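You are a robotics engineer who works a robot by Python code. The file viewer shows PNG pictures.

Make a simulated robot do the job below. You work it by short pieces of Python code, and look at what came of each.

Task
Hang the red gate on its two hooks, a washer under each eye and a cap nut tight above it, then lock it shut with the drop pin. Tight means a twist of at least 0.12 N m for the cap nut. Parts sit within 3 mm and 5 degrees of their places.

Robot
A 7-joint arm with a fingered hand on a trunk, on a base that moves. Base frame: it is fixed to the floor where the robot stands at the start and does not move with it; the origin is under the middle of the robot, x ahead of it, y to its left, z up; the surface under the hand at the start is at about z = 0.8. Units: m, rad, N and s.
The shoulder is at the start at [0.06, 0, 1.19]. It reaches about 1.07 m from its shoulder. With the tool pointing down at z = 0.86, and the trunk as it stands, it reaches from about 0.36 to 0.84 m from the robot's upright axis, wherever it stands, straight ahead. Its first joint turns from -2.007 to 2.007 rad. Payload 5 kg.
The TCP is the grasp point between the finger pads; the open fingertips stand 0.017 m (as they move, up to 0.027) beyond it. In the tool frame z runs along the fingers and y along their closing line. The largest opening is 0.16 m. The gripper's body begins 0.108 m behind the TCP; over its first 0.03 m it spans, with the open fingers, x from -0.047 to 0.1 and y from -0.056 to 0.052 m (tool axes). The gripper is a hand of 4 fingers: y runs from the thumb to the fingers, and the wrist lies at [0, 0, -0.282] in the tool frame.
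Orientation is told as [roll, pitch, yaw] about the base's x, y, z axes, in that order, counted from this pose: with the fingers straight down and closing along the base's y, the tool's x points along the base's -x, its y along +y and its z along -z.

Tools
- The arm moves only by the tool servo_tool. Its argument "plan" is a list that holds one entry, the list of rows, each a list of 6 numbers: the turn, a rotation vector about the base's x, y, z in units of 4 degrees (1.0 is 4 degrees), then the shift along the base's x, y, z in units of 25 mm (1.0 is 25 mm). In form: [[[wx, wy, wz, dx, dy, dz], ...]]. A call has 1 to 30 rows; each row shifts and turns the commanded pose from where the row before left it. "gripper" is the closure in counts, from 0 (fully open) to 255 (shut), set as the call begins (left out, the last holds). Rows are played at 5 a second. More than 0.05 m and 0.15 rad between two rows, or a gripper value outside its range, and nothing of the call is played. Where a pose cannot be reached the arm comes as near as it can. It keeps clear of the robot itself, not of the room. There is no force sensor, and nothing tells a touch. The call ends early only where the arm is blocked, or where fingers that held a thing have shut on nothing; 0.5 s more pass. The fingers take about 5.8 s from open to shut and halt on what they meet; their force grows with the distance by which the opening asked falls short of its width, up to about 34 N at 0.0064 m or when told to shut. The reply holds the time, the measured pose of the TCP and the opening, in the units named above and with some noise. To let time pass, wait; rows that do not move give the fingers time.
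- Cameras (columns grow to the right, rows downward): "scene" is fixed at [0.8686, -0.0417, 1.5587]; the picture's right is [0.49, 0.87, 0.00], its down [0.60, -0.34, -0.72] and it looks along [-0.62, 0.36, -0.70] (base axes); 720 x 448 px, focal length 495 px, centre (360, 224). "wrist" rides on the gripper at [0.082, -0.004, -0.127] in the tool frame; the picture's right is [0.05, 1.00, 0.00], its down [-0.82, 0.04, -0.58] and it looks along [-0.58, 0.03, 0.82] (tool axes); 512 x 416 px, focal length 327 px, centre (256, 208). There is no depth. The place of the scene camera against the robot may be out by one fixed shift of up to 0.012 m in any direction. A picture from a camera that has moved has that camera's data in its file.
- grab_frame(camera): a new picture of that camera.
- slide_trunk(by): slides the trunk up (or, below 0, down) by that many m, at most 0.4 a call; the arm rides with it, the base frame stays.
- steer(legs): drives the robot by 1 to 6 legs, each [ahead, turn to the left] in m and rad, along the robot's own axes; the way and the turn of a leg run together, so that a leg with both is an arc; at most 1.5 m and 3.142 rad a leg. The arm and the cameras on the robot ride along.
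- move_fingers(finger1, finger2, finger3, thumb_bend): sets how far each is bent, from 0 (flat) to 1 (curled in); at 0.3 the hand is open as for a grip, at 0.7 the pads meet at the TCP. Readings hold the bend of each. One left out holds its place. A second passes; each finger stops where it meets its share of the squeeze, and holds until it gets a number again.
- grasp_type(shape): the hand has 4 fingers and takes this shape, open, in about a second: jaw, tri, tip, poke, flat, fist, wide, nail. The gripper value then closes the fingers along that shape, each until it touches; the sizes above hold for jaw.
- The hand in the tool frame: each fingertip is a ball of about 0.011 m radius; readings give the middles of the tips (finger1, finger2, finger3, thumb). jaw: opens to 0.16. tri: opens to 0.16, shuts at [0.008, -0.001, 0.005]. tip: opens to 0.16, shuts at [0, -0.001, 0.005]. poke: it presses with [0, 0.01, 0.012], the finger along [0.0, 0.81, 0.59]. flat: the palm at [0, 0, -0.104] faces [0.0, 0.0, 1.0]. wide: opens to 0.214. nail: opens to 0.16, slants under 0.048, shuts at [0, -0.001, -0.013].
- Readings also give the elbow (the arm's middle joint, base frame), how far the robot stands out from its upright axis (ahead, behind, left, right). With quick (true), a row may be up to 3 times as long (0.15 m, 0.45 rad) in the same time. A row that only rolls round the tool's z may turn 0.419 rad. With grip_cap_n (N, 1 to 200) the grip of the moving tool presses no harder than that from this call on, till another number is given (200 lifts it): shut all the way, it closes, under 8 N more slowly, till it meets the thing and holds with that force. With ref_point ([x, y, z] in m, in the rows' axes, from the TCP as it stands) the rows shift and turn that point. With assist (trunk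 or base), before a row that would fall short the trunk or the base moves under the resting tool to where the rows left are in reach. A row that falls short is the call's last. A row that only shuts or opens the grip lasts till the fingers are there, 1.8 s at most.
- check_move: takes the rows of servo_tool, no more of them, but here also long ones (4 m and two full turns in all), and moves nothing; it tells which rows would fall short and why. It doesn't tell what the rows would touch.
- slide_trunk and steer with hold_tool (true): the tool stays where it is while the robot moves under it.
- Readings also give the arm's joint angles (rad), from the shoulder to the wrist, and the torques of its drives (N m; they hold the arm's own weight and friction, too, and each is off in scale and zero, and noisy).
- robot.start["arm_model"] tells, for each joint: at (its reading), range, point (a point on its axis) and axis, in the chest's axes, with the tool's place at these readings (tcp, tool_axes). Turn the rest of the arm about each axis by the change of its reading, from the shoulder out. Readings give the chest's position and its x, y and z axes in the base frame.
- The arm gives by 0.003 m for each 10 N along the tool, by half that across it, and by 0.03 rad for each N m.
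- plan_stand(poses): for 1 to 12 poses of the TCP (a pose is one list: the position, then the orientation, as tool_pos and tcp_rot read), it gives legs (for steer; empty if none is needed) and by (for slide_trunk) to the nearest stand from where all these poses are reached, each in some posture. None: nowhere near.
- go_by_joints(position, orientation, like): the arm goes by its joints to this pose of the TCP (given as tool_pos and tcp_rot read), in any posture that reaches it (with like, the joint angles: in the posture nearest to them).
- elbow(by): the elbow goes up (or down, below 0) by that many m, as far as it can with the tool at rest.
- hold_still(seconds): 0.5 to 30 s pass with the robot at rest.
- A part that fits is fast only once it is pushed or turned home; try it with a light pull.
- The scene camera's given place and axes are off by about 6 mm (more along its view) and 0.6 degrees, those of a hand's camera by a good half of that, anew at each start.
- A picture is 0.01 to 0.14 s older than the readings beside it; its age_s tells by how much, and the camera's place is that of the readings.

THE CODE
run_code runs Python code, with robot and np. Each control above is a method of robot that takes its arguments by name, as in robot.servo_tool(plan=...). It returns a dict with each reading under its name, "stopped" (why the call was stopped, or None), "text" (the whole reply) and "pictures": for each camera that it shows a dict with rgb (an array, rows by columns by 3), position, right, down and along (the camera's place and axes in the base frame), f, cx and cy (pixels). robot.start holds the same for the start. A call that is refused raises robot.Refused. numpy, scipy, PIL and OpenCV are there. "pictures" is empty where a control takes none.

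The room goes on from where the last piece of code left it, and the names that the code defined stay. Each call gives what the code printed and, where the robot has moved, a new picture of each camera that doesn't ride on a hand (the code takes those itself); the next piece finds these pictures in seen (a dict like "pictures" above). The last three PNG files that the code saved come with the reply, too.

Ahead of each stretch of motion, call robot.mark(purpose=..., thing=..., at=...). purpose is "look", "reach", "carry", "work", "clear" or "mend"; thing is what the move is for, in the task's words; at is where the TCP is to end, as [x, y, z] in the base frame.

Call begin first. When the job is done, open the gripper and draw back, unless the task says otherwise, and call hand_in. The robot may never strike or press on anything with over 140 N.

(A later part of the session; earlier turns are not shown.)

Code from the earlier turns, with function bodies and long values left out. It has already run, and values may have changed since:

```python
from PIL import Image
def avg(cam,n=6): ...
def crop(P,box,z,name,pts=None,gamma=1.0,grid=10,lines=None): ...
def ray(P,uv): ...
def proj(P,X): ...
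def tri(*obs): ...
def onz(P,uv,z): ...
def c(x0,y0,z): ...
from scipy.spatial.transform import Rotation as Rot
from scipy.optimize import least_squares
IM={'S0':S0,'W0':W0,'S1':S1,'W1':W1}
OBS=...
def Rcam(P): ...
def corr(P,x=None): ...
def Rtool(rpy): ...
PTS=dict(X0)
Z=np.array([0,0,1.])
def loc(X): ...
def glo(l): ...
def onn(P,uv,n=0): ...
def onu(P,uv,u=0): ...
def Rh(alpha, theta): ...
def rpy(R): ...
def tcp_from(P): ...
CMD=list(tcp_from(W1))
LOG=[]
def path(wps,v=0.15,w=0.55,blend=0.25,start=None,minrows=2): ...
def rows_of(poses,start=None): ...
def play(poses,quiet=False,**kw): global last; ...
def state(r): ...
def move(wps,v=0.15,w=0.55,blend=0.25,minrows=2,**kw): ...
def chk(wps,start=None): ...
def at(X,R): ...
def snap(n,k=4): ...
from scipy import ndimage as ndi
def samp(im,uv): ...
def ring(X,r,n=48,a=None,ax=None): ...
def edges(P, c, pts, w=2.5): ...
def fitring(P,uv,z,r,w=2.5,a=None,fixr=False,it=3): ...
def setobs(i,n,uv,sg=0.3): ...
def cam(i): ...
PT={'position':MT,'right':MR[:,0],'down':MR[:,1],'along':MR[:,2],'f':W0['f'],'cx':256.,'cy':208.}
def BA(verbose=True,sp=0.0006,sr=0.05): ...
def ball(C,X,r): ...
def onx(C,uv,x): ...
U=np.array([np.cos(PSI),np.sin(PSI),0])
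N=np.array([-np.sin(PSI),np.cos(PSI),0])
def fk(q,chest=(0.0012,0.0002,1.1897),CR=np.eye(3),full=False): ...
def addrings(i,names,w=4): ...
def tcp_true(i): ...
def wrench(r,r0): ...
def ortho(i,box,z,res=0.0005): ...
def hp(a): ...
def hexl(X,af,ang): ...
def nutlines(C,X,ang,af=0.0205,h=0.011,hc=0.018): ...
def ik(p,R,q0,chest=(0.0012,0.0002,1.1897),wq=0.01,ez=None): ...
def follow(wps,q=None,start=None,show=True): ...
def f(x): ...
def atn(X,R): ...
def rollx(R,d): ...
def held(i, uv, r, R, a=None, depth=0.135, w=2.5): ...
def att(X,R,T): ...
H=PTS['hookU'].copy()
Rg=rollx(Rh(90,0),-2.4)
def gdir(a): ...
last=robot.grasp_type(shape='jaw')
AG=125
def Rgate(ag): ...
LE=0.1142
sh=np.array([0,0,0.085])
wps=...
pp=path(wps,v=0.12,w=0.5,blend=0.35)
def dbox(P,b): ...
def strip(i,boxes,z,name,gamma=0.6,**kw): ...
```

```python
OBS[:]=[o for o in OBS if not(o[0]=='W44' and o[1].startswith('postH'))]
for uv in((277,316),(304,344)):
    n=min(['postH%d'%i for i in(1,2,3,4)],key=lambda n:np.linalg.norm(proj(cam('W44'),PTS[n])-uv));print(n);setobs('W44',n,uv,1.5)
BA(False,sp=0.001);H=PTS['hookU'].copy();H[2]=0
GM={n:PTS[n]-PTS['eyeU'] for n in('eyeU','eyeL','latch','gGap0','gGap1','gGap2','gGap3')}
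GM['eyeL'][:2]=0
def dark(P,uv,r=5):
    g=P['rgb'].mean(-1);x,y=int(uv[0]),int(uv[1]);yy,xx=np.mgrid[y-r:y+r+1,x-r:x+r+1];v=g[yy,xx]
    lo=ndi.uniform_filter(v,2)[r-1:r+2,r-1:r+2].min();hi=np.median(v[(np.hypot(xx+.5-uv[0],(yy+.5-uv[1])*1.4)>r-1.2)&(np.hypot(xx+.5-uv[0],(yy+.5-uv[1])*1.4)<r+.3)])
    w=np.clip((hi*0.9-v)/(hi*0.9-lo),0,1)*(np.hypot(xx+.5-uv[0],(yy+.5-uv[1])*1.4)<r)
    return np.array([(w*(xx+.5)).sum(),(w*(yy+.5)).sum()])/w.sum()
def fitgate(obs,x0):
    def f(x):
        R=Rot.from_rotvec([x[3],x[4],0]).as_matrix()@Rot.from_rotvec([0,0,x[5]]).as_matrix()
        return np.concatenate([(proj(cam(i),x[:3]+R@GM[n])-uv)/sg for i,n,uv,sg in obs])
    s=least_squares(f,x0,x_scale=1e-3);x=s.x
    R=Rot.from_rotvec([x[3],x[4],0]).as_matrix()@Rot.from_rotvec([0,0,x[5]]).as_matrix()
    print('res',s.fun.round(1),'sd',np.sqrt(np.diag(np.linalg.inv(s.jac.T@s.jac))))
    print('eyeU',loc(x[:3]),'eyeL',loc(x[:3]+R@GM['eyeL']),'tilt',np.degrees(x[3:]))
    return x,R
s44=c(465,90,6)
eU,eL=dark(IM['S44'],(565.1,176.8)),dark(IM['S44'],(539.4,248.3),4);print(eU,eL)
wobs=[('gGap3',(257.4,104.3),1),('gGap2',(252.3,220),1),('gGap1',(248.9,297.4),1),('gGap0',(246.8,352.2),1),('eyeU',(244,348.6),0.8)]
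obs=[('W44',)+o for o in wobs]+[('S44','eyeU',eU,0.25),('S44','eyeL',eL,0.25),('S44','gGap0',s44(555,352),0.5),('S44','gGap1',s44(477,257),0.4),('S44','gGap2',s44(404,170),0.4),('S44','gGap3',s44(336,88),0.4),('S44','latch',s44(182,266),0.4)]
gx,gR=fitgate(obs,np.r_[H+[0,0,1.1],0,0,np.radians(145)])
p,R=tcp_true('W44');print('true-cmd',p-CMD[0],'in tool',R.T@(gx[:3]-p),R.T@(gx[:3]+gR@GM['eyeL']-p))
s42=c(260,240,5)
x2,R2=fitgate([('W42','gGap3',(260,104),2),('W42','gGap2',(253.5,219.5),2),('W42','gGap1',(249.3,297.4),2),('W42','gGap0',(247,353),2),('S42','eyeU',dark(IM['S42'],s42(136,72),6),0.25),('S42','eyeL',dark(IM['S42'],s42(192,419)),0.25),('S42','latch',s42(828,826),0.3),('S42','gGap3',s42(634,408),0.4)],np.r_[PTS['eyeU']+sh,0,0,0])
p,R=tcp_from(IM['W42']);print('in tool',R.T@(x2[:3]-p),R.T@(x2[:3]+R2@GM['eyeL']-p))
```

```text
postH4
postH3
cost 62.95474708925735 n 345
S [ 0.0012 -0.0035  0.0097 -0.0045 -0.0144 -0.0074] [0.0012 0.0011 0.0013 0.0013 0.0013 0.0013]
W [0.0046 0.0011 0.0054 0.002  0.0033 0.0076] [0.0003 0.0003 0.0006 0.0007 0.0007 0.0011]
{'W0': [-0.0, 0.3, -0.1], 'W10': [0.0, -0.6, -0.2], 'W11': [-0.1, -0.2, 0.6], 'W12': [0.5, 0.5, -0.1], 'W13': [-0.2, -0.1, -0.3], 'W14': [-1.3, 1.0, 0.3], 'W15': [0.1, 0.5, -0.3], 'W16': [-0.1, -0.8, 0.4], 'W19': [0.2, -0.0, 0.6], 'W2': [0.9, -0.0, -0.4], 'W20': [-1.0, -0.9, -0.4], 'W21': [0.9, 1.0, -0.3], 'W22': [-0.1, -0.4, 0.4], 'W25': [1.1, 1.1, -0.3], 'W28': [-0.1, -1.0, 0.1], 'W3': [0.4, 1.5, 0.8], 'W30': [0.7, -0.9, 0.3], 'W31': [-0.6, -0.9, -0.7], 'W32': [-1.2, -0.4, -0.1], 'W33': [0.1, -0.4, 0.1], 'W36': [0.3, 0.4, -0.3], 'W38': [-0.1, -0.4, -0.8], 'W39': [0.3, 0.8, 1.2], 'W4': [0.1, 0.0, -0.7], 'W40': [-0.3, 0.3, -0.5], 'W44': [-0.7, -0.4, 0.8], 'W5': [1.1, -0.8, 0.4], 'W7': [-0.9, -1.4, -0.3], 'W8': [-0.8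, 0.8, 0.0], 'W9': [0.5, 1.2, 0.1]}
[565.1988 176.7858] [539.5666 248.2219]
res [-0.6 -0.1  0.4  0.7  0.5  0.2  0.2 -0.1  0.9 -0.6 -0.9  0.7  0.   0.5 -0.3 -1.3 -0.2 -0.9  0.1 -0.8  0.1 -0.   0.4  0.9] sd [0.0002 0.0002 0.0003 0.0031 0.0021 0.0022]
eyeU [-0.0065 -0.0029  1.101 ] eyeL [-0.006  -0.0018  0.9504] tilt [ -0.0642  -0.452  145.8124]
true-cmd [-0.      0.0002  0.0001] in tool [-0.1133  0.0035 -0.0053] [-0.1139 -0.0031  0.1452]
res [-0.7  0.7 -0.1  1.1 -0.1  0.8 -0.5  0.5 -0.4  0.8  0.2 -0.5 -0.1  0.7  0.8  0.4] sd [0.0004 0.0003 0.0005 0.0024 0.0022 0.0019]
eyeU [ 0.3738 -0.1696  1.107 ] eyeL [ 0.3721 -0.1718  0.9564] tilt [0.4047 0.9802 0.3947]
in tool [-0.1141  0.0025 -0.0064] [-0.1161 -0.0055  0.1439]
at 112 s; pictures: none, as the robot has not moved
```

```python
def gatemove(gx,ztop,k=1.0):
    Q=Rot.from_rotvec([-k*gx[3],-k*gx[4],0]).as_matrix()
    return (H+[0,0,ztop]+Q@(CMD[0]-gx[:3]),Q@CMD[1])
g1=gatemove(gx,1.0847)
move([(g1[0]+[0,0,0.007],g1[1]),g1],v=0.025,blend=0.15);snap(45)
addrings('W45',['trayS1','trayS2','trayS3','trayS4','pintop'],w=2.2)
strip('W45',[(210,94,320,114),(210,210,320,230),(210,288,320,308),(210,320,320,370)],9,'a.png')
strip('S45',[(540,175,580,228),(515,243,555,290)],10,'b.png',gamma=0.5,lines=[proj(cam('S0'),[H+[0,0,0.85],H+[0,0,1.1]])])
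crop(IM['S45'],(465,90,585,265),6,'c.png',gamma=0.5)
```

```text
t 113.9 tcp loc [-0.0615 -0.0955  1.0789] err mm [-0.4 -0.5 -0.7] rot err deg [-0.18  0.02  0.04] read-cam [ 2.  -0.1  0.5]
  grip 0.0181 bend [0.66, 0.66, 0.66, 0.65] tips [[0.0299, 0.019, 0.0059], [-0.0001, 0.0191, 0.0066], [-0.03, 0.0188, 0.0056], [0.0, -0.0205, 0.0041]] 
  q [-0.258, 1.503, 1.908, 1.445, 2.494, -2.395, -1.773] tau [-0.67, -32.8, 14.14, -0.58, -0.23, 0.18, -0.03] elbow [0.4222, 0.1306, 1.2255] chest [-0.0004, 0.0015, 1.1883]
W45 trayS1 [-1.  -1.2] 3.95 0.08
W45 trayS2 [-0.9 -1.2] 3.86 0.08
W45 trayS3 [-1.  -1.3] 4.02 0.09
W45 trayS4 [-0.9 -1.2] 4.01 0.09
W45 pintop [-0.9 -1.3] 6.07 0.08
at 114 s; pictures: scene, a.png, b.png, c.png
```

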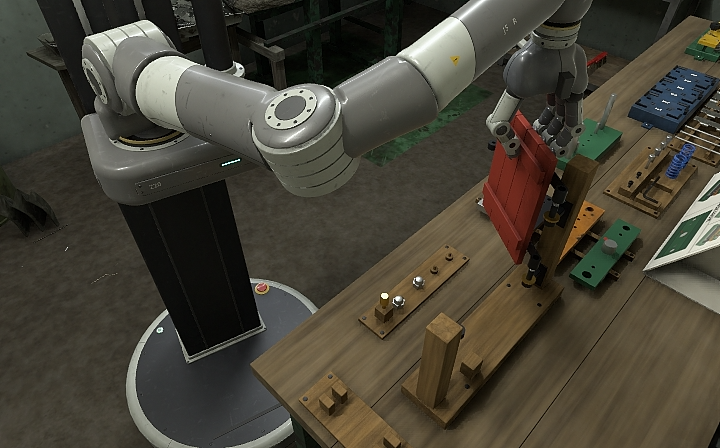

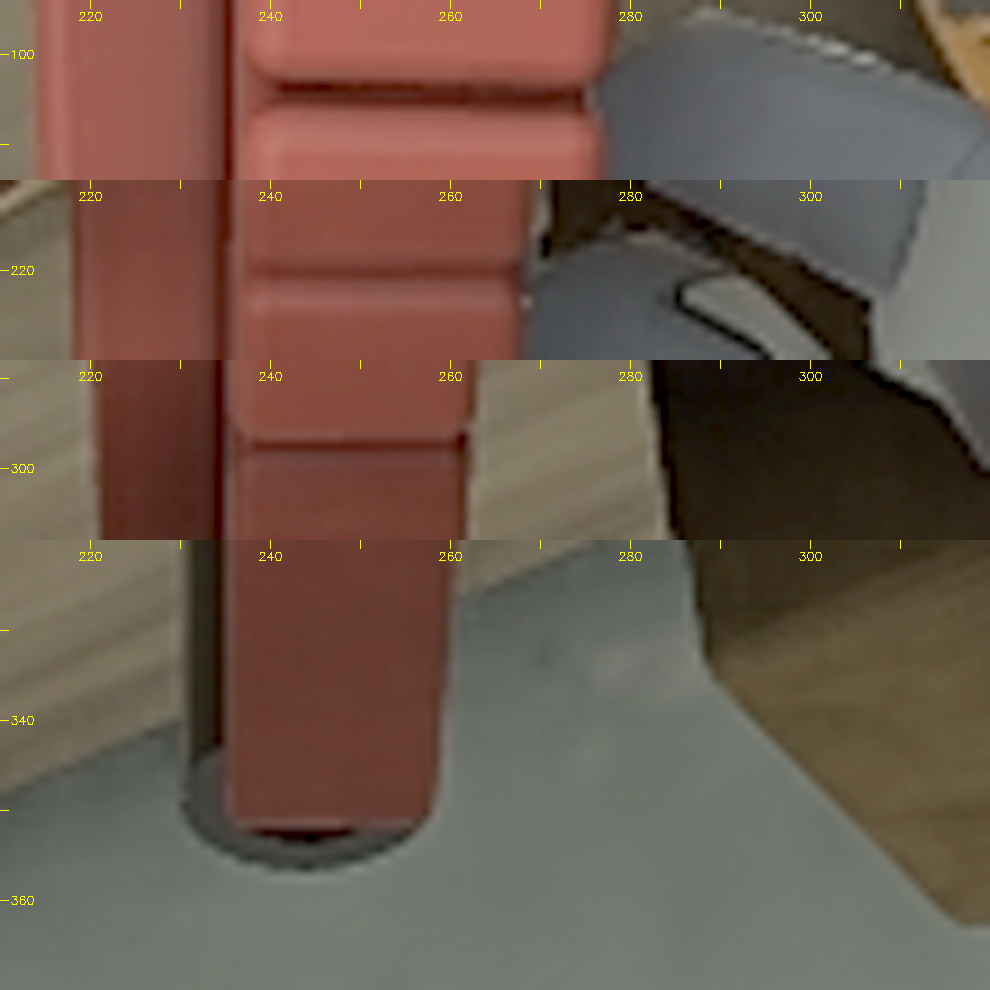

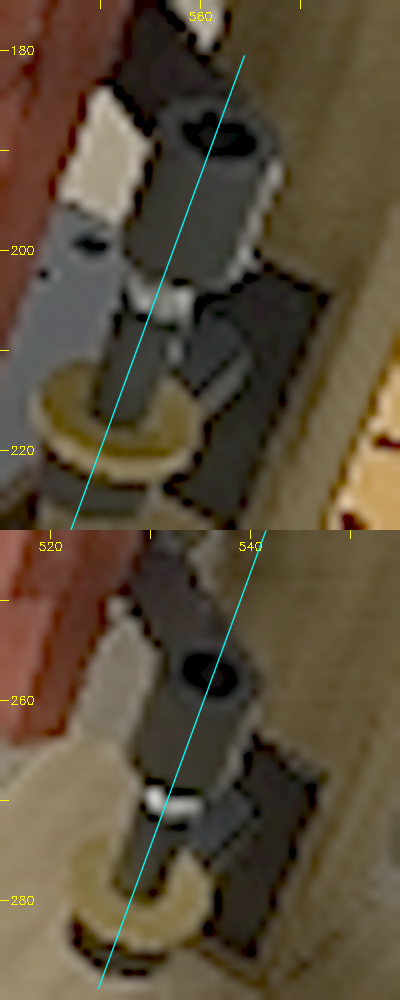

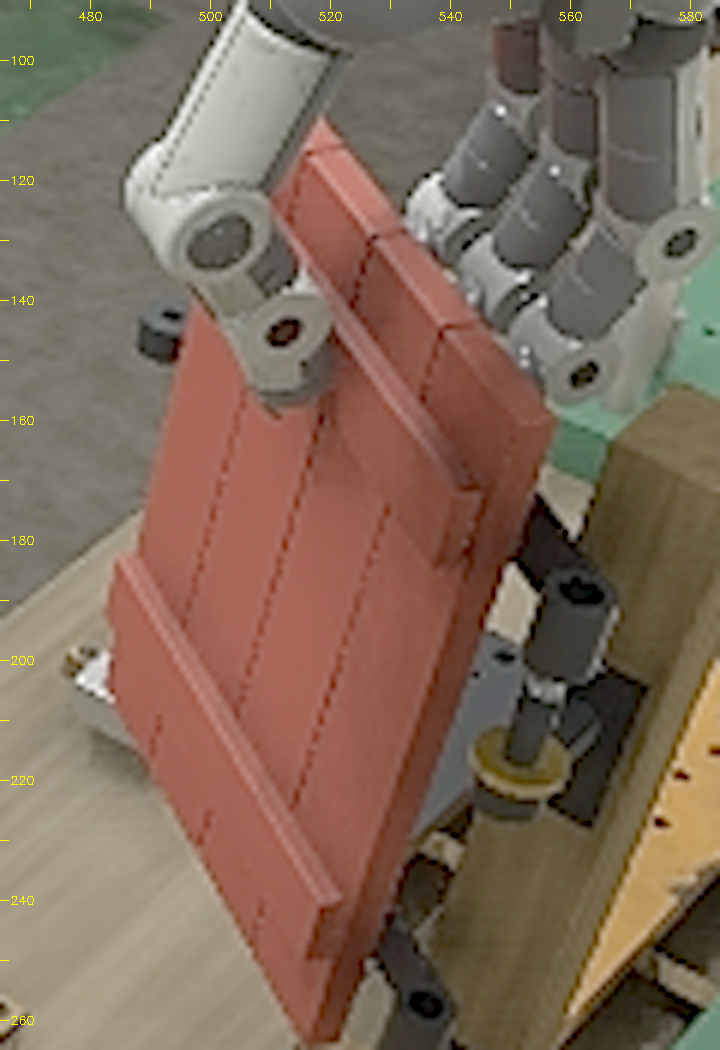

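```python
setobs('W45','postH4',(288.4,334.3),1.2);setobs('W45','postH3',(316.3,363.3),1.2)
BA(False,sp=0.001);H=PTS['hookU'].copy();H[2]=0
eU,eL=dark(IM['S45'],(561.9,188.6)),dark(IM['S45'],(536,257.4),4);print(eU,eL)
obs=[('W45',)+o for o in wobs]+[('S45','eyeU',eU,0.25),('S45','eyeL',eL,0.25),('S45','gGap0',s44(536,424),0.5),('S45','gGap1',s44(460,326),0.4),('S45','gGap2',s44(390,235),0.4),('S45','gGap3',s44(325,150),0.4),('S45','latch',s44(172,317),0.4)]
gx,gR=fitgate(obs,gx)
off=(gx[:3]+0.5*gR@GM['eyeL']-H);off[2]=0;print(off)
if np.linalg.norm(off)<0.0015:
    move([(CMD[0]-0.7*off+[0,0,-0.002],CMD[1]),(CMD[0]-0.7*off+[0,0,-0.014],CMD[1])],v=0.015,blend=0.1);snap(46)
    print(wrench(LOG[-1][0],LOG[-2][0]))
    strip('W46',[(210,94,320,114),(210,210,320,230),(210,288,320,308),(210,320,320,370)],9,'a.png')
    crop(IM['S46'],(490,150,600,300),7,'b.png',gamma=0.5)
```

```text
cost 64.75104307951099 n 359
S [ 0.0012 -0.0034  0.0099 -0.0044 -0.0144 -0.0073] [0.0012 0.0011 0.0013 0.0013 0.0013 0.0013]
W [0.0047 0.0012 0.0054 0.0019 0.0034 0.0076] [0.0003 0.0003 0.0006 0.0007 0.0007 0.0011]
{'W0': [-0.1, 0.3, -0.2], 'W10': [0.0, -0.6, -0.2], 'W11': [-0.1, -0.2, 0.6], 'W12': [0.5, 0.5, -0.1], 'W13': [-0.2, -0.1, -0.3], 'W14': [-1.3, 1.0, 0.3], 'W15': [0.1, 0.5, -0.3], 'W16': [-0.1, -0.8, 0.4], 'W19': [0.1, -0.0, 0.5], 'W2': [0.8, -0.0, -0.5], 'W20': [-1.0, -0.9, -0.5], 'W21': [0.8, 1.0, -0.4], 'W22': [-0.2, -0.4, 0.3], 'W25': [1.0, 1.1, -0.3], 'W28': [-0.1, -1.0, 0.1], 'W3': [0.3, 1.5, 0.8], 'W30': [0.7, -0.9, 0.2], 'W31': [-0.7, -0.9, -0.8], 'W32': [-1.2, -0.5, -0.1], 'W33': [0.1, -0.5, 0.0], 'W36': [0.3, 0.3, -0.4], 'W38': [-0.1, -0.4, -0.9], 'W39': [0.3, 0.8, 1.2], 'W4': [0.1, 0.0, -0.6], 'W40': [-0.3, 0.3, -0.5], 'W44': [-0.8, -0.4, 0.7], 'W45': [1.0, 0.5, 0.8], 'W5':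 [1.0, -0.8, 0.4], 'W7': [-0.9, -1.4, -0.3], 'W8': [-0.9, 0.8, 0.0], 'W9': [0.4, 1.1, 0.1]}
[561.9669 188.6887] [535.9622 257.4364]
res [-0.4 -0.3  0.5  0.6  0.4  0.3  0.1  0.1  0.9 -0.4 -1.4  1.2  0.3  1.   0.1 -1.3  0.4 -1.1  0.2 -0.8 -0.3 -0.2 -0.1  0.3] sd [0.0002 0.0002 0.0003 0.0031 0.0022 0.0022]
eyeU [0.0004 0.0006 1.0844] eyeL [ 0.0006 -0.      0.9339] tilt [ -0.1123   0.2002 145.6282]
[ 0.0004 -0.0004  0.    ]
t 115.4 tcp loc [-0.0623 -0.0943  1.0693] err mm [0.7 0.3 3.7] rot err deg [-0.12 -0.17  0.04] read-cam [-2.  -2.2 -1.3]
  grip 0.0182 bend [0.66, 0.66, 0.66, 0.65] tips [[0.0299, 0.019, 0.0059], [-0.0001, 0.0191, 0.0066], [-0.03, 0.0188, 0.0056], [0.0, -0.0205, 0.0041]] 
  q [-0.253, 1.525, 1.902, 1.463, 2.464, -2.379, -1.78] tau [0.26, -30.73, 12.26, -1.39, -0.72, -0.2, -0.04] elbow [0.4248, 0.1351, 1.2191] chest [-0.0008, 0.0012, 1.1884]
[-2.3223 -0.6497  4.5678  0.0898 -0.1294 -0.015 ]
at 115 s; pictures: scene, a.png, b.png
```

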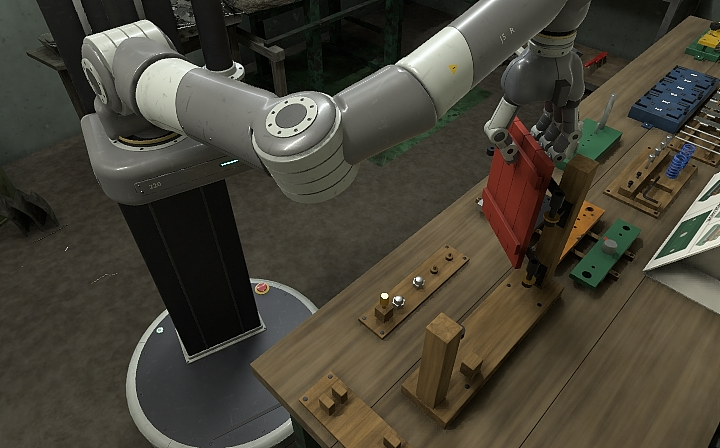

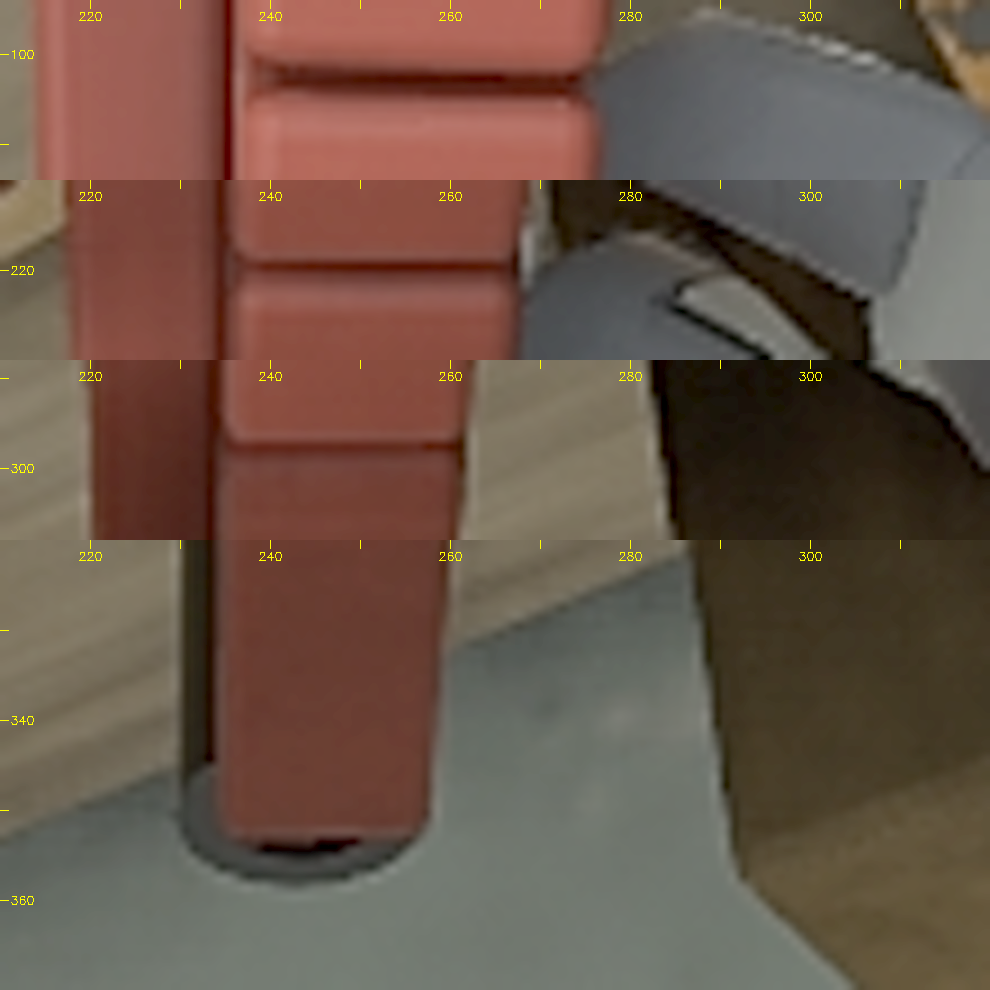

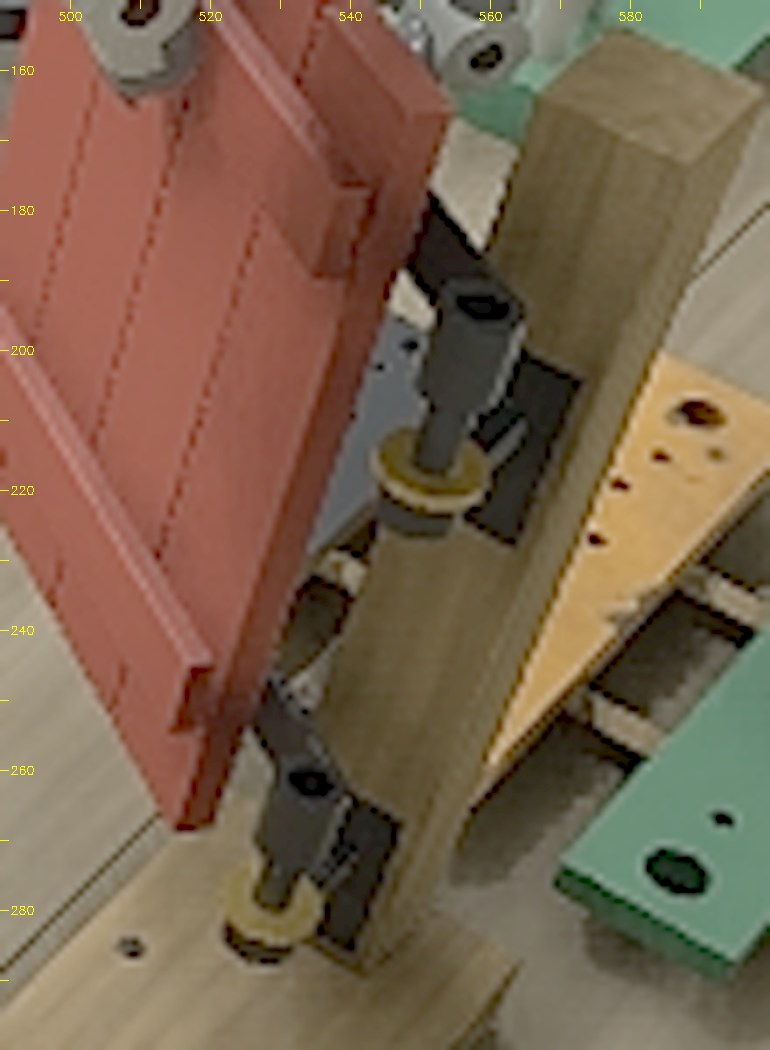

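```python
addrings('W46',['trayS1','trayS2','trayS3','trayS4','pintop'],w=2.2);setobs('W46','postH4',(292,357.5),1.2)
BA(False,sp=0.001);H=PTS['hookU'].copy();H[2]=0
eU,eL=dark(IM['S46'],(558.8,193.5)),dark(IM['S46'],(534.4,261.7),4);print(eU,eL)
wobs=[('gGap3',(257.0,103.3),1),('gGap2',(251.7,219.7),1),('gGap1',(248.2,297.6),1),('gGap0',(245.9,353.4),1),('eyeU',(243.4,350),0.8)]
obs=[('W46',)+o for o in wobs]+[('S46','eyeU',eU,0.25),('S46','eyeL',eL,0.25)]
gx,gR=fitgate(obs,gx)
p,R=tcp_true('W46');print('true-cmd',p-CMD[0])
strip('S46',[(540,178,580,228),(515,248,555,290)],12,'b.png',gamma=0.5,lines=[proj(cam('S0'),[H+[0,0,0.85],H+[0,0,1.1]])])
C=cam('W21');crop(IM['W21'],(220,195,270,270),12,'a.png',gamma=0.6,lines=[proj(C,ring(H+[0,0,z],r)) for z,r in((1.0607,0.0031),(1.058,0.004),(1.0527,0.0046))])
for i in('S45','S46'): print(i,[loc(onz(cam(i),dark(IM[i],uv,r),z)) for uv,r,z in {'S45':[((561.9,188.6),5,1.0844),((536,257.4),4,0.9339)],'S46':[(eU,5,gx[2]),(eL,4,gx[2]-0.1505)]}[i]])
```

```text
W46 trayS1 [0.7 1.3] 3.96 0.08
W46 trayS2 [0.6 1.4] 3.91 0.08
W46 trayS3 [-0.8  1.3] 4.59 0.24
W46 trayS4 [0.  1.2] 4.09 0.07
W46 pintop [-0.2  1.4] 6.28 0.13
cost 69.91503180127482 n 371
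S [ 0.0011 -0.0035  0.0097 -0.0045 -0.0143 -0.0073] [0.0012 0.0011 0.0013 0.0013 0.0013 0.0013]
W [0.0046 0.0011 0.0054 0.002  0.0034 0.0077] [0.0003 0.0003 0.0006 0.0007 0.0007 0.0011]
{'W0': [-0.1, 0.3, 0.0], 'W10': [0.0, -0.6, -0.2], 'W11': [-0.1, -0.2, 0.6], 'W12': [0.5, 0.5, -0.1], 'W13': [-0.2, -0.1, -0.3], 'W14': [-1.3, 1.0, 0.3], 'W15': [0.1, 0.5, -0.3], 'W16': [-0.1, -0.8, 0.4], 'W19': [0.2, -0.0, 0.6], 'W2': [0.8, -0.0, -0.4], 'W20': [-1.0, -0.9, -0.4], 'W21': [0.9, 0.9, -0.3], 'W22': [-0.1, -0.4, 0.4], 'W25': [1.1, 1.1, -0.3], 'W28': [-0.1, -0.9, 0.1], 'W3': [0.4, 1.5, 0.8], 'W30': [0.7, -0.9, 0.3], 'W31': [-0.6, -0.9, -0.7], 'W32': [-1.2, -0.4, -0.1], 'W33': [0.1, -0.4, 0.1], 'W36': [0.3, 0.4, -0.4], 'W38': [-0.1, -0.4, -0.7], 'W39': [0.3, 0.7, 1.4], 'W4': [0.1, 0.0, -0.6], 'W40': [-0.3, 0.2, -0.4], 'W44': [-0.8, -0.4, 0.8], 'W45': [1.1, 0.6, 1.0], 'W46': [-1.0, -0.5, -1.7], 'W5': [1.1, -0.8, 0.4], 'W7': [-0.9, -1.4, -0.3], 'W8': [-0.8, 0.8, 0.1], 'W9': [0.5, 1.2, 0.1]}
[559.1731 193.8283] [534.4125 261.8068]
res [-0.6 -0.7  0.6  0.7  0.7  0.8  0.5  0.4  1.2  0.1 -1.8  0.4  0.2  0.5] sd [0.0002 0.0003 0.0003 0.0038 0.0027 0.0027]
eyeU [ 0.0001 -0.001   1.0739] eyeL [ 0.0007 -0.      0.9233] tilt [ -0.1107  -0.4183 145.5864]
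true-cmd [-0.0003 -0.0001  0.002 ]
S45 [array([-0.0007,  0.0006,  1.0844]), array([ 0.0002, -0.0004,  0.9339])]
S46 [array([-0.0005, -0.0006,  1.0739]), array([ 0.0006, -0.0002,  0.9234])]
at 115 s; pictures: b.png, a.png
```

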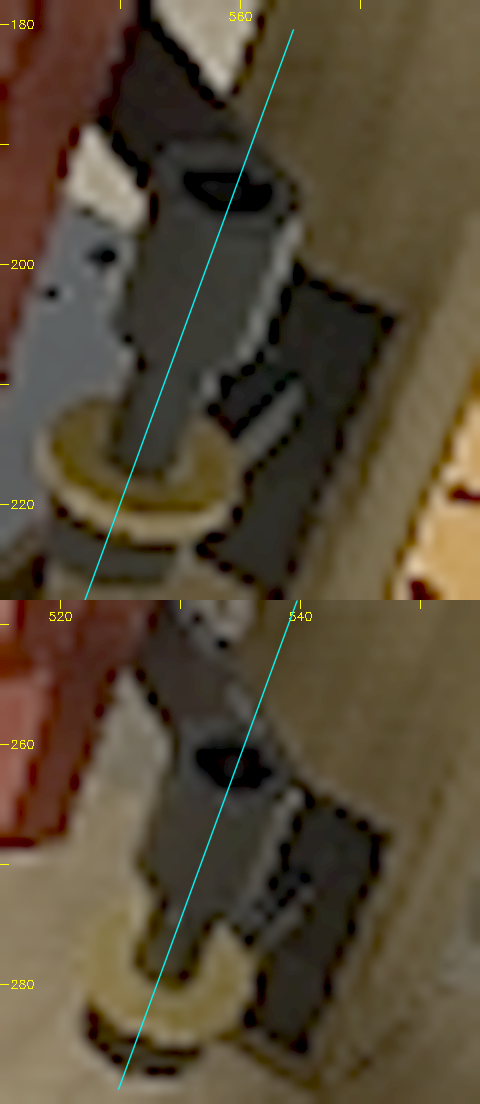

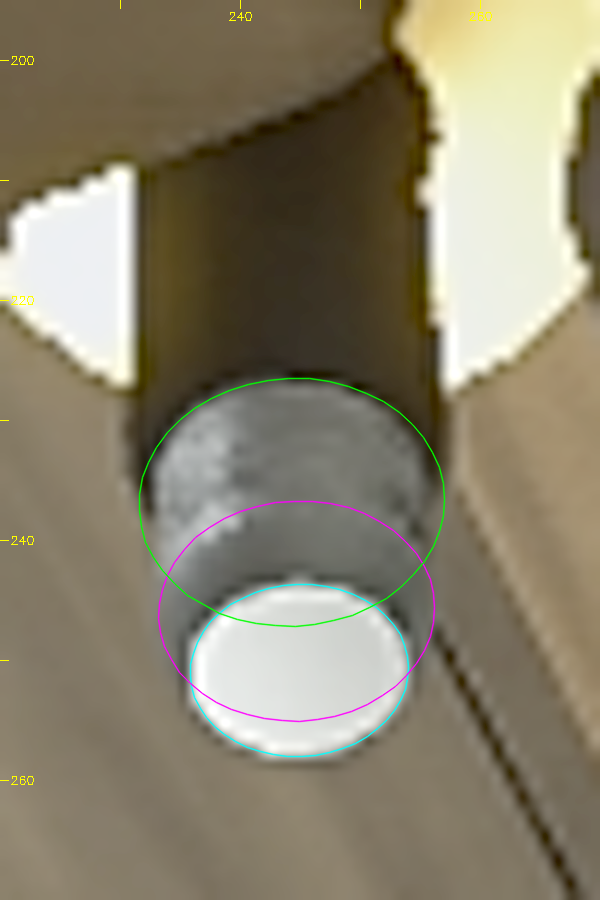

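```python
def gpose(base,dU,dL,dz,ztop):
    dU=np.array(dU);dL=np.array(dL);v=(dL-dU)[0]*U+(dL-dU)[1]*N
    Q=Rot.from_rotvec(np.cross(-Z,v)/0.1505).as_matrix();c0=H+[0,0,ztop]
    return (c0+dU[0]*U+dU[1]*N+[0,0,dz]+Q@(base[0]-c0),Q@base[1])
base=(CMD[0].copy(),CMD[1].copy())
cU=np.array([0.0002,0.0]);cL=np.array([-0.0004,0.0003])
pp=[gpose(base,cU,cL,0.002,1.053),gpose(base,cU,cL,0.0035,1.053)]
for k in range(1,13):
    a=2*np.pi*k/6;e=np.array([np.cos(a),np.sin(a)])*min(1,k/3,(12-k)/2)
    pp.append(gpose(base,cU+0.0006*e,cL+0.0012*e,0.0035-0.0045*k/12,1.053))
play(pp);snap(47);print(wrench(LOG[-1][0],LOG[-3][0]))
addrings('W47',['trayS1','trayS2','trayS4','pintop'],w=2.2)
strip('W47',[(210,94,320,114),(210,210,320,230),(210,288,320,308),(210,320,320,380)],9,'a.png')
strip('S47',[(540,178,580,228),(515,248,555,290)],12,'b.png',gamma=0.5,lines=[proj(cam('S0'),[H+[0,0,0.85],H+[0,0,1.1]])])
```

```text
t 118.5 tcp loc [-0.0609 -0.0945  1.0657] err mm [ 0.9 -0.9  1. ] rot err deg [0.01 0.03 0.19] read-cam [ 0.   1.9 -1.4]
  grip 0.0179 bend [0.66, 0.66, 0.66, 0.66] tips [[0.0299, 0.019, 0.0059], [-0.0001, 0.0191, 0.0066], [-0.03, 0.0188, 0.0056], [0.0005, -0.0221, 0.0036]] 
  q [-0.25, 1.532, 1.904, 1.468, 2.452, -2.37, -1.789] tau [-0.25, -32.13, 13.78, -0.49, -0.36, 0.09, -0.02] elbow [0.423, 0.1299, 1.2181] chest [-0.0005, 0.0015, 1.1883]
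[ 0.1166  1.4433  1.6718 -0.4536  0.166   0.0146]
W47 trayS1 [-0.9  0.6] 3.99 0.08
W47 trayS2 [-0.9  0.7] 3.88 0.09
W47 trayS4 [-0.7  0.4] 3.87 0.07
W47 pintop [-1.1  0.8] 6.04 0.23
at 118 s; pictures: scene, a.png, b.png
```

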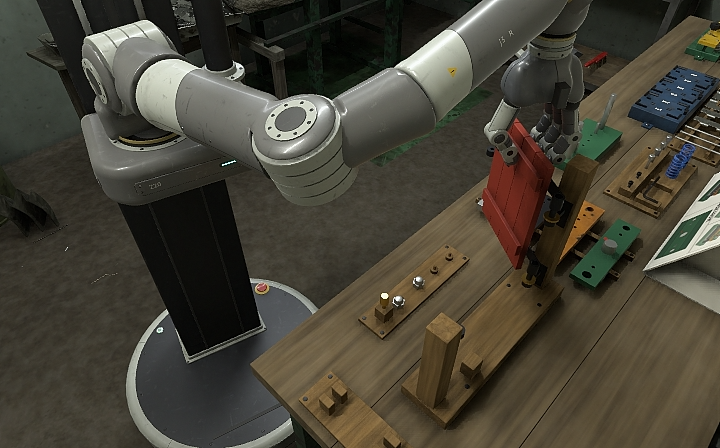

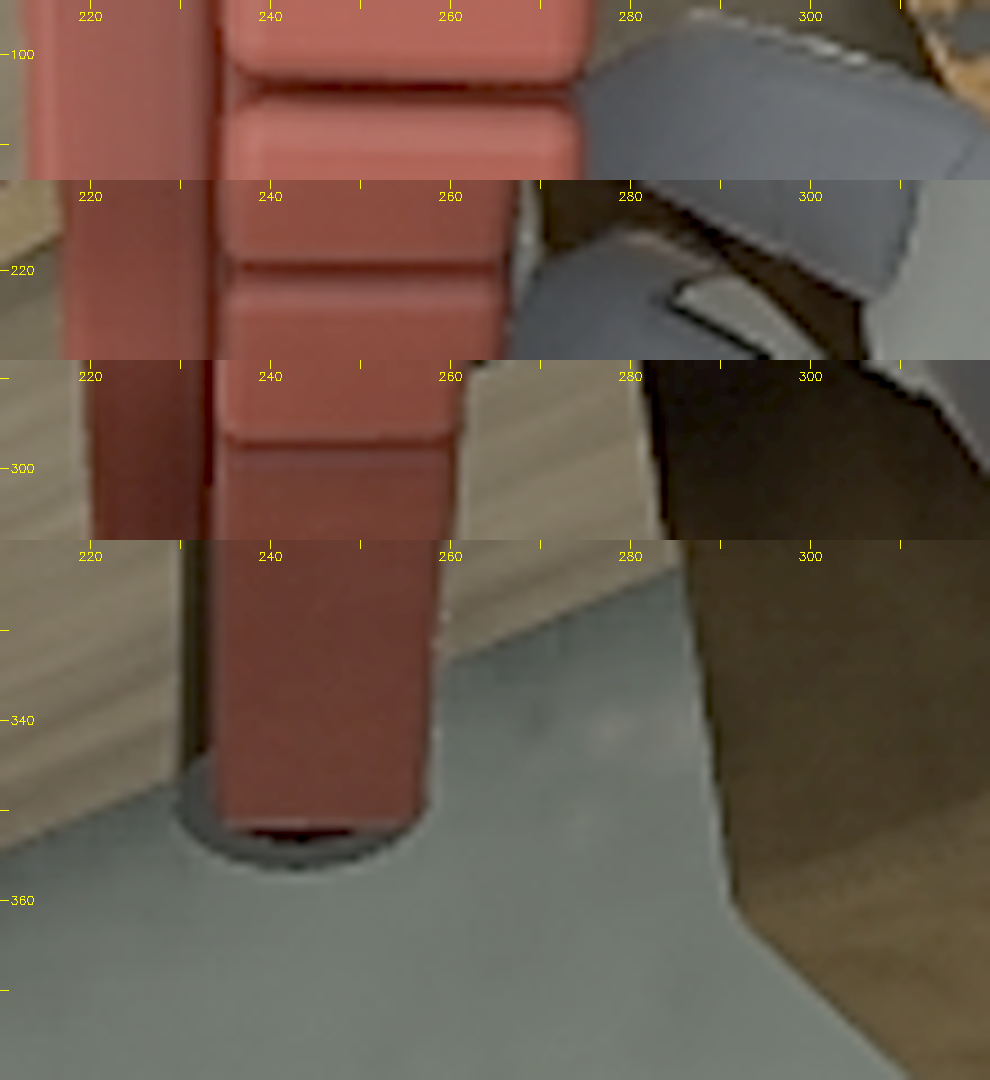

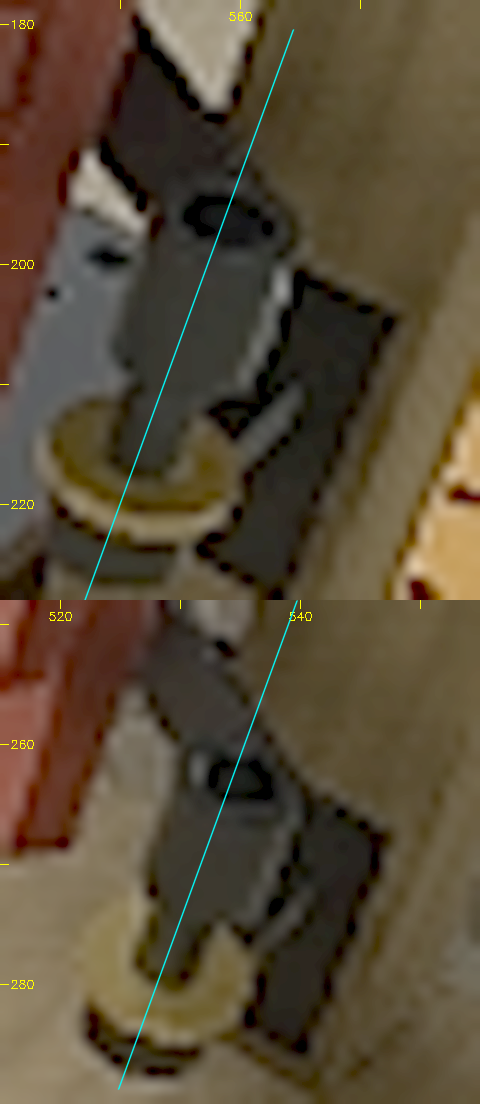

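```python
move([gpose(base,cU,[0,0],-0.022,1.053)],v=0.02,blend=0.1);snap(48);print(wrench(LOG[-1][0],LOG[-2][0]))
addrings('W48',['trayS1','trayS2','trayS4'],w=2.5)
BA(False,sp=0.001);p,R=tcp_true('W48');print('true-cmd',p-CMD[0])
strip('W48',[(210,94,320,114),(210,210,320,230),(210,288,320,308),(210,320,320,380)],9,'a.png')
strip('S48',[(535,185,580,230),(512,252,557,295)],12,'b.png',gamma=0.5)
```

```text
t 120.1 tcp loc [-0.0629 -0.0964  1.0455] err mm [-1.5  0.5  1.9] rot err deg [ 0.14 -0.07  0.2 ] read-cam [ 1.  -1.4 -1.3]
  grip 0.0179 bend [0.66, 0.66, 0.66, 0.66] tips [[0.0307, 0.0178, 0.0057], [-0.0001, 0.0191, 0.0066], [-0.03, 0.0188, 0.0056], [0.0005, -0.0221, 0.0036]] 
  q [-0.248, 1.573, 1.904, 1.487, 2.412, -2.367, -1.787] tau [-0.28, -31.18, 12.21, -0.21, -0.37, -0.15, 0.04] elbow [0.4247, 0.1314, 1.1977] chest [-0.0006, 0.0006, 1.1868]
[1.0058 1.072  2.5597 0.1813 0.3567 0.0776]
W48 trayS1 [-0.5 -1.8] 3.96 0.07
W48 trayS2 [-0.4 -1.5] 3.92 0.08
W48 trayS4 [-0.9 -1.2] 3.97 0.08
cost 72.06869451698387 n 385
S [ 0.0011 -0.0036  0.0097 -0.0046 -0.0144 -0.0072] [0.0012 0.0011 0.0013 0.0013 0.0013 0.0013]
W [0.0046 0.0012 0.0055 0.002  0.0035 0.0077] [0.0002 0.0003 0.0006 0.0007 0.0007 0.0011]
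{'W0': [-0.2, 0.3, 0.0], 'W10': [0.0, -0.6, -0.2], 'W11': [-0.1, -0.2, 0.6], 'W12': [0.5, 0.4, -0.0], 'W13': [-0.2, -0.1, -0.3], 'W14': [-1.3, 1.0, 0.4], 'W15': [0.1, 0.5, -0.3], 'W16': [-0.1, -0.8, 0.4], 'W19': [0.2, -0.0, 0.7], 'W2': [0.8, -0.0, -0.3], 'W20': [-1.0, -0.9, -0.3], 'W21': [0.8, 0.9, -0.3], 'W22': [-0.2, -0.4, 0.4], 'W25': [1.0, 1.0, -0.3], 'W28': [-0.1, -0.9, 0.1], 'W3': [0.3, 1.5, 0.8], 'W30': [0.7, -0.9, 0.3], 'W31': [-0.6, -0.9, -0.7], 'W32': [-1.2, -0.5, -0.1], 'W33': [0.1, -0.5, 0.1], 'W36': [0.3, 0.3, -0.4], 'W38': [-0.1, -0.4, -0.7], 'W39': [0.3, 0.7, 1.4], 'W4': [0.1, 0.0, -0.6], 'W40': [-0.3, 0.3, -0.4], 'W44': [-0.9, -0.4, 0.9], 'W45': [1.0, 0.6, 1.0], 'W46': [-1.0, -0.6, -1.7], 'W47': [-0.3, 0.8, -0.5], 'W48': [1.2, -0.2, -0.0], 'W5': [1.0, -0.8, 0.5], 'W7': [-0.9, -1.4, -0.3], 'W8': [-0.9, 0.8, 0.1], 'W9': [0.4, 1.1, 0.2]}
true-cmd [-0.0003  0.0003  0.0018]
at 120 s; pictures: scene, a.png, b.png
```

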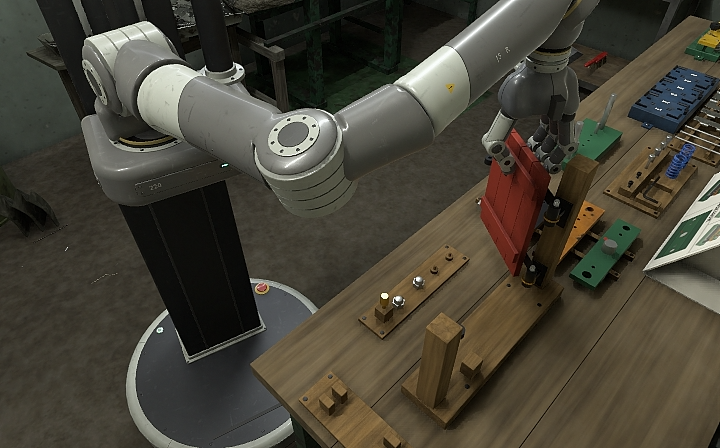

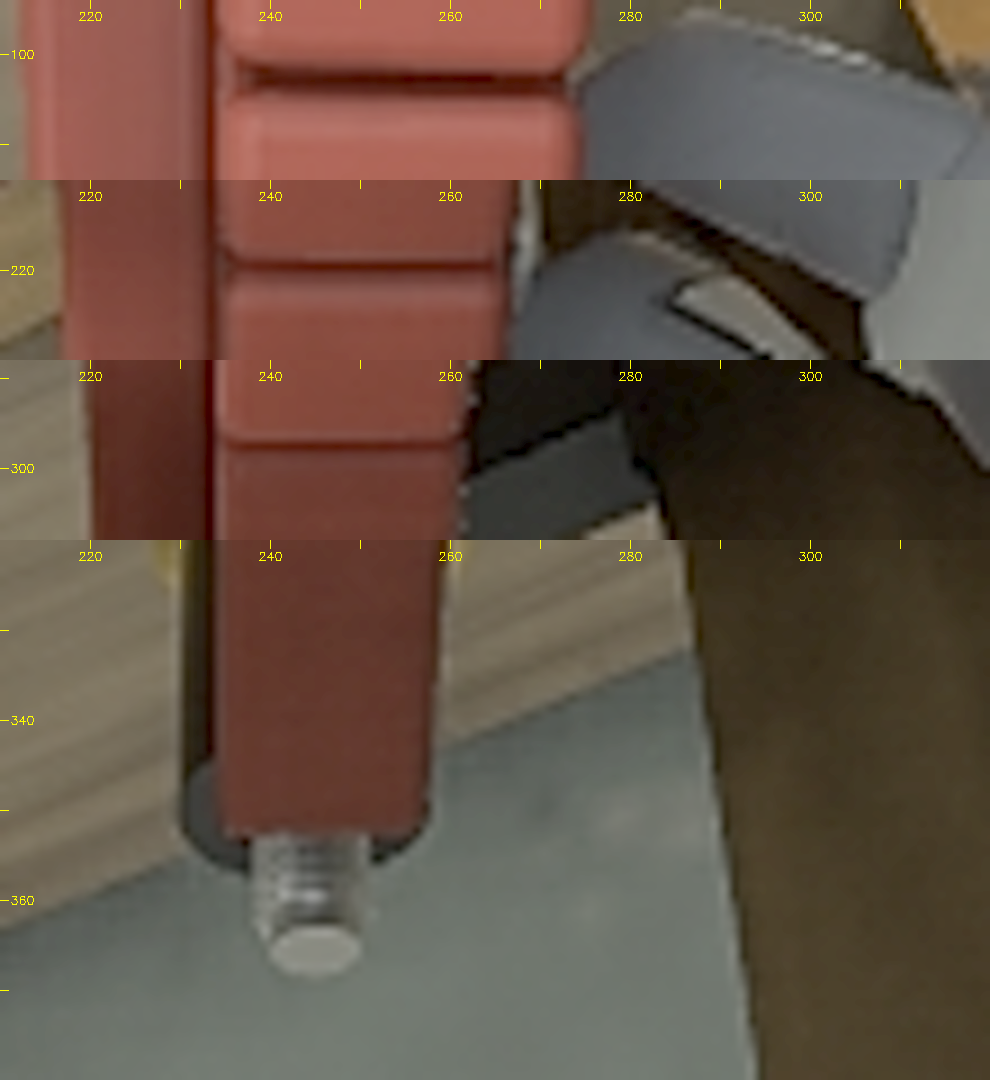

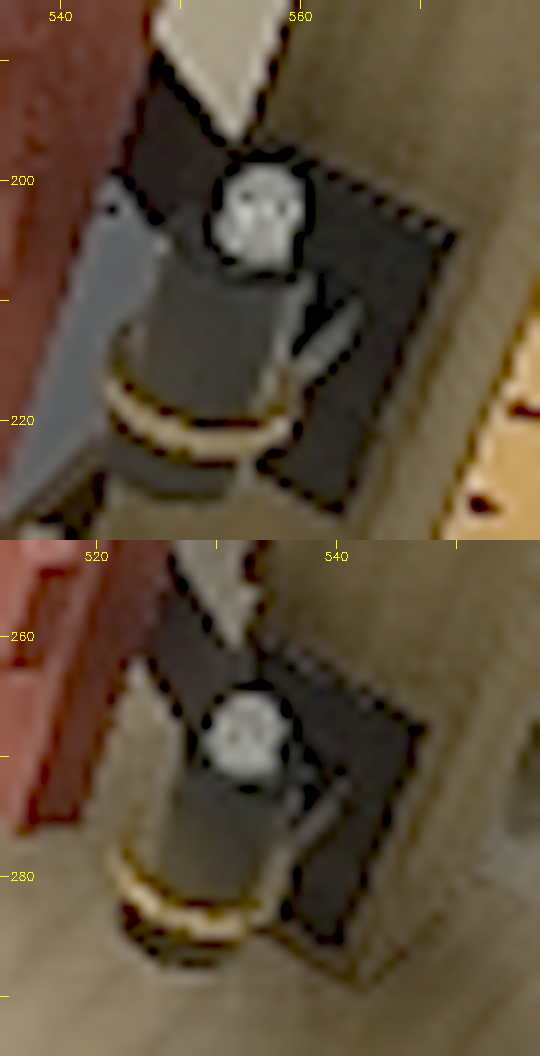

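```python
robot.mark(purpose='clear',thing='red gate',at=[float(v) for v in glo([0.03,-0.14,1.125])])
q=(CMD[0]+[0,0,0.001],CMD[1])
play([q,q,q,q]+path([(q[0]+[0,0,0.07],q[1]),(glo([0.02,-0.135,1.125]),Rh(-45,0))],start=q,v=0.1),gripper=190);snap(49)
crop(IM['W49'],(0,0,512,416),2,'a.png',gamma=0.6,grid=20)
Ct=corr(PT)
for n,uv,x in[('DIP',(341,188),0.0115),('DIP1',(357,113.5),0.0415),('PIP1',(457,164),0.0425),('tDIP',(158,184),0.0145),('tPIP',(41,232),0.016)]: print(n,onx(Ct,uv,x))
strip('W32',[(270,105,355,190)],9,'b.png')
strip('W41',[(15,150,95,215),(340,355,385,416,'W3')],9,'c.png')
```

```text
t 124.3 tcp loc [ 0.0205 -0.1364  1.1272] err mm [-1.2 -0.9  2.2] rot err deg [0.04 0.07 0.07] read-cam [1.  1.1 0.2]
  grip 0.0403 bend [0.6, 0.6, 0.6, 0.6] tips [[0.0295, 0.0307, 0.0064], [0.0001, 0.0311, 0.0061], [-0.0305, 0.0309, 0.0054], [0.0002, -0.0329, 0.0052]] 
  q [-0.038, 1.344, 1.881, 1.665, 2.709, -2.346, -1.573] tau [-1.3, -26.86, 12.3, -3.36, -0.08, 0.01, 0.01] elbow [0.4331, 0.0525, 1.2911] chest [-0.0006, 0.0003, 1.19]
DIP [ 0.0115  0.0386 -0.0126]
DIP1 [ 0.0415  0.0383 -0.0123]
PIP1 [ 0.0425  0.0533 -0.0504]
tDIP [ 0.0145 -0.0315 -0.0195]
tPIP [ 0.016  -0.0572 -0.0504]
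at 124 s; pictures: scene, a.png, b.png, c.png
```

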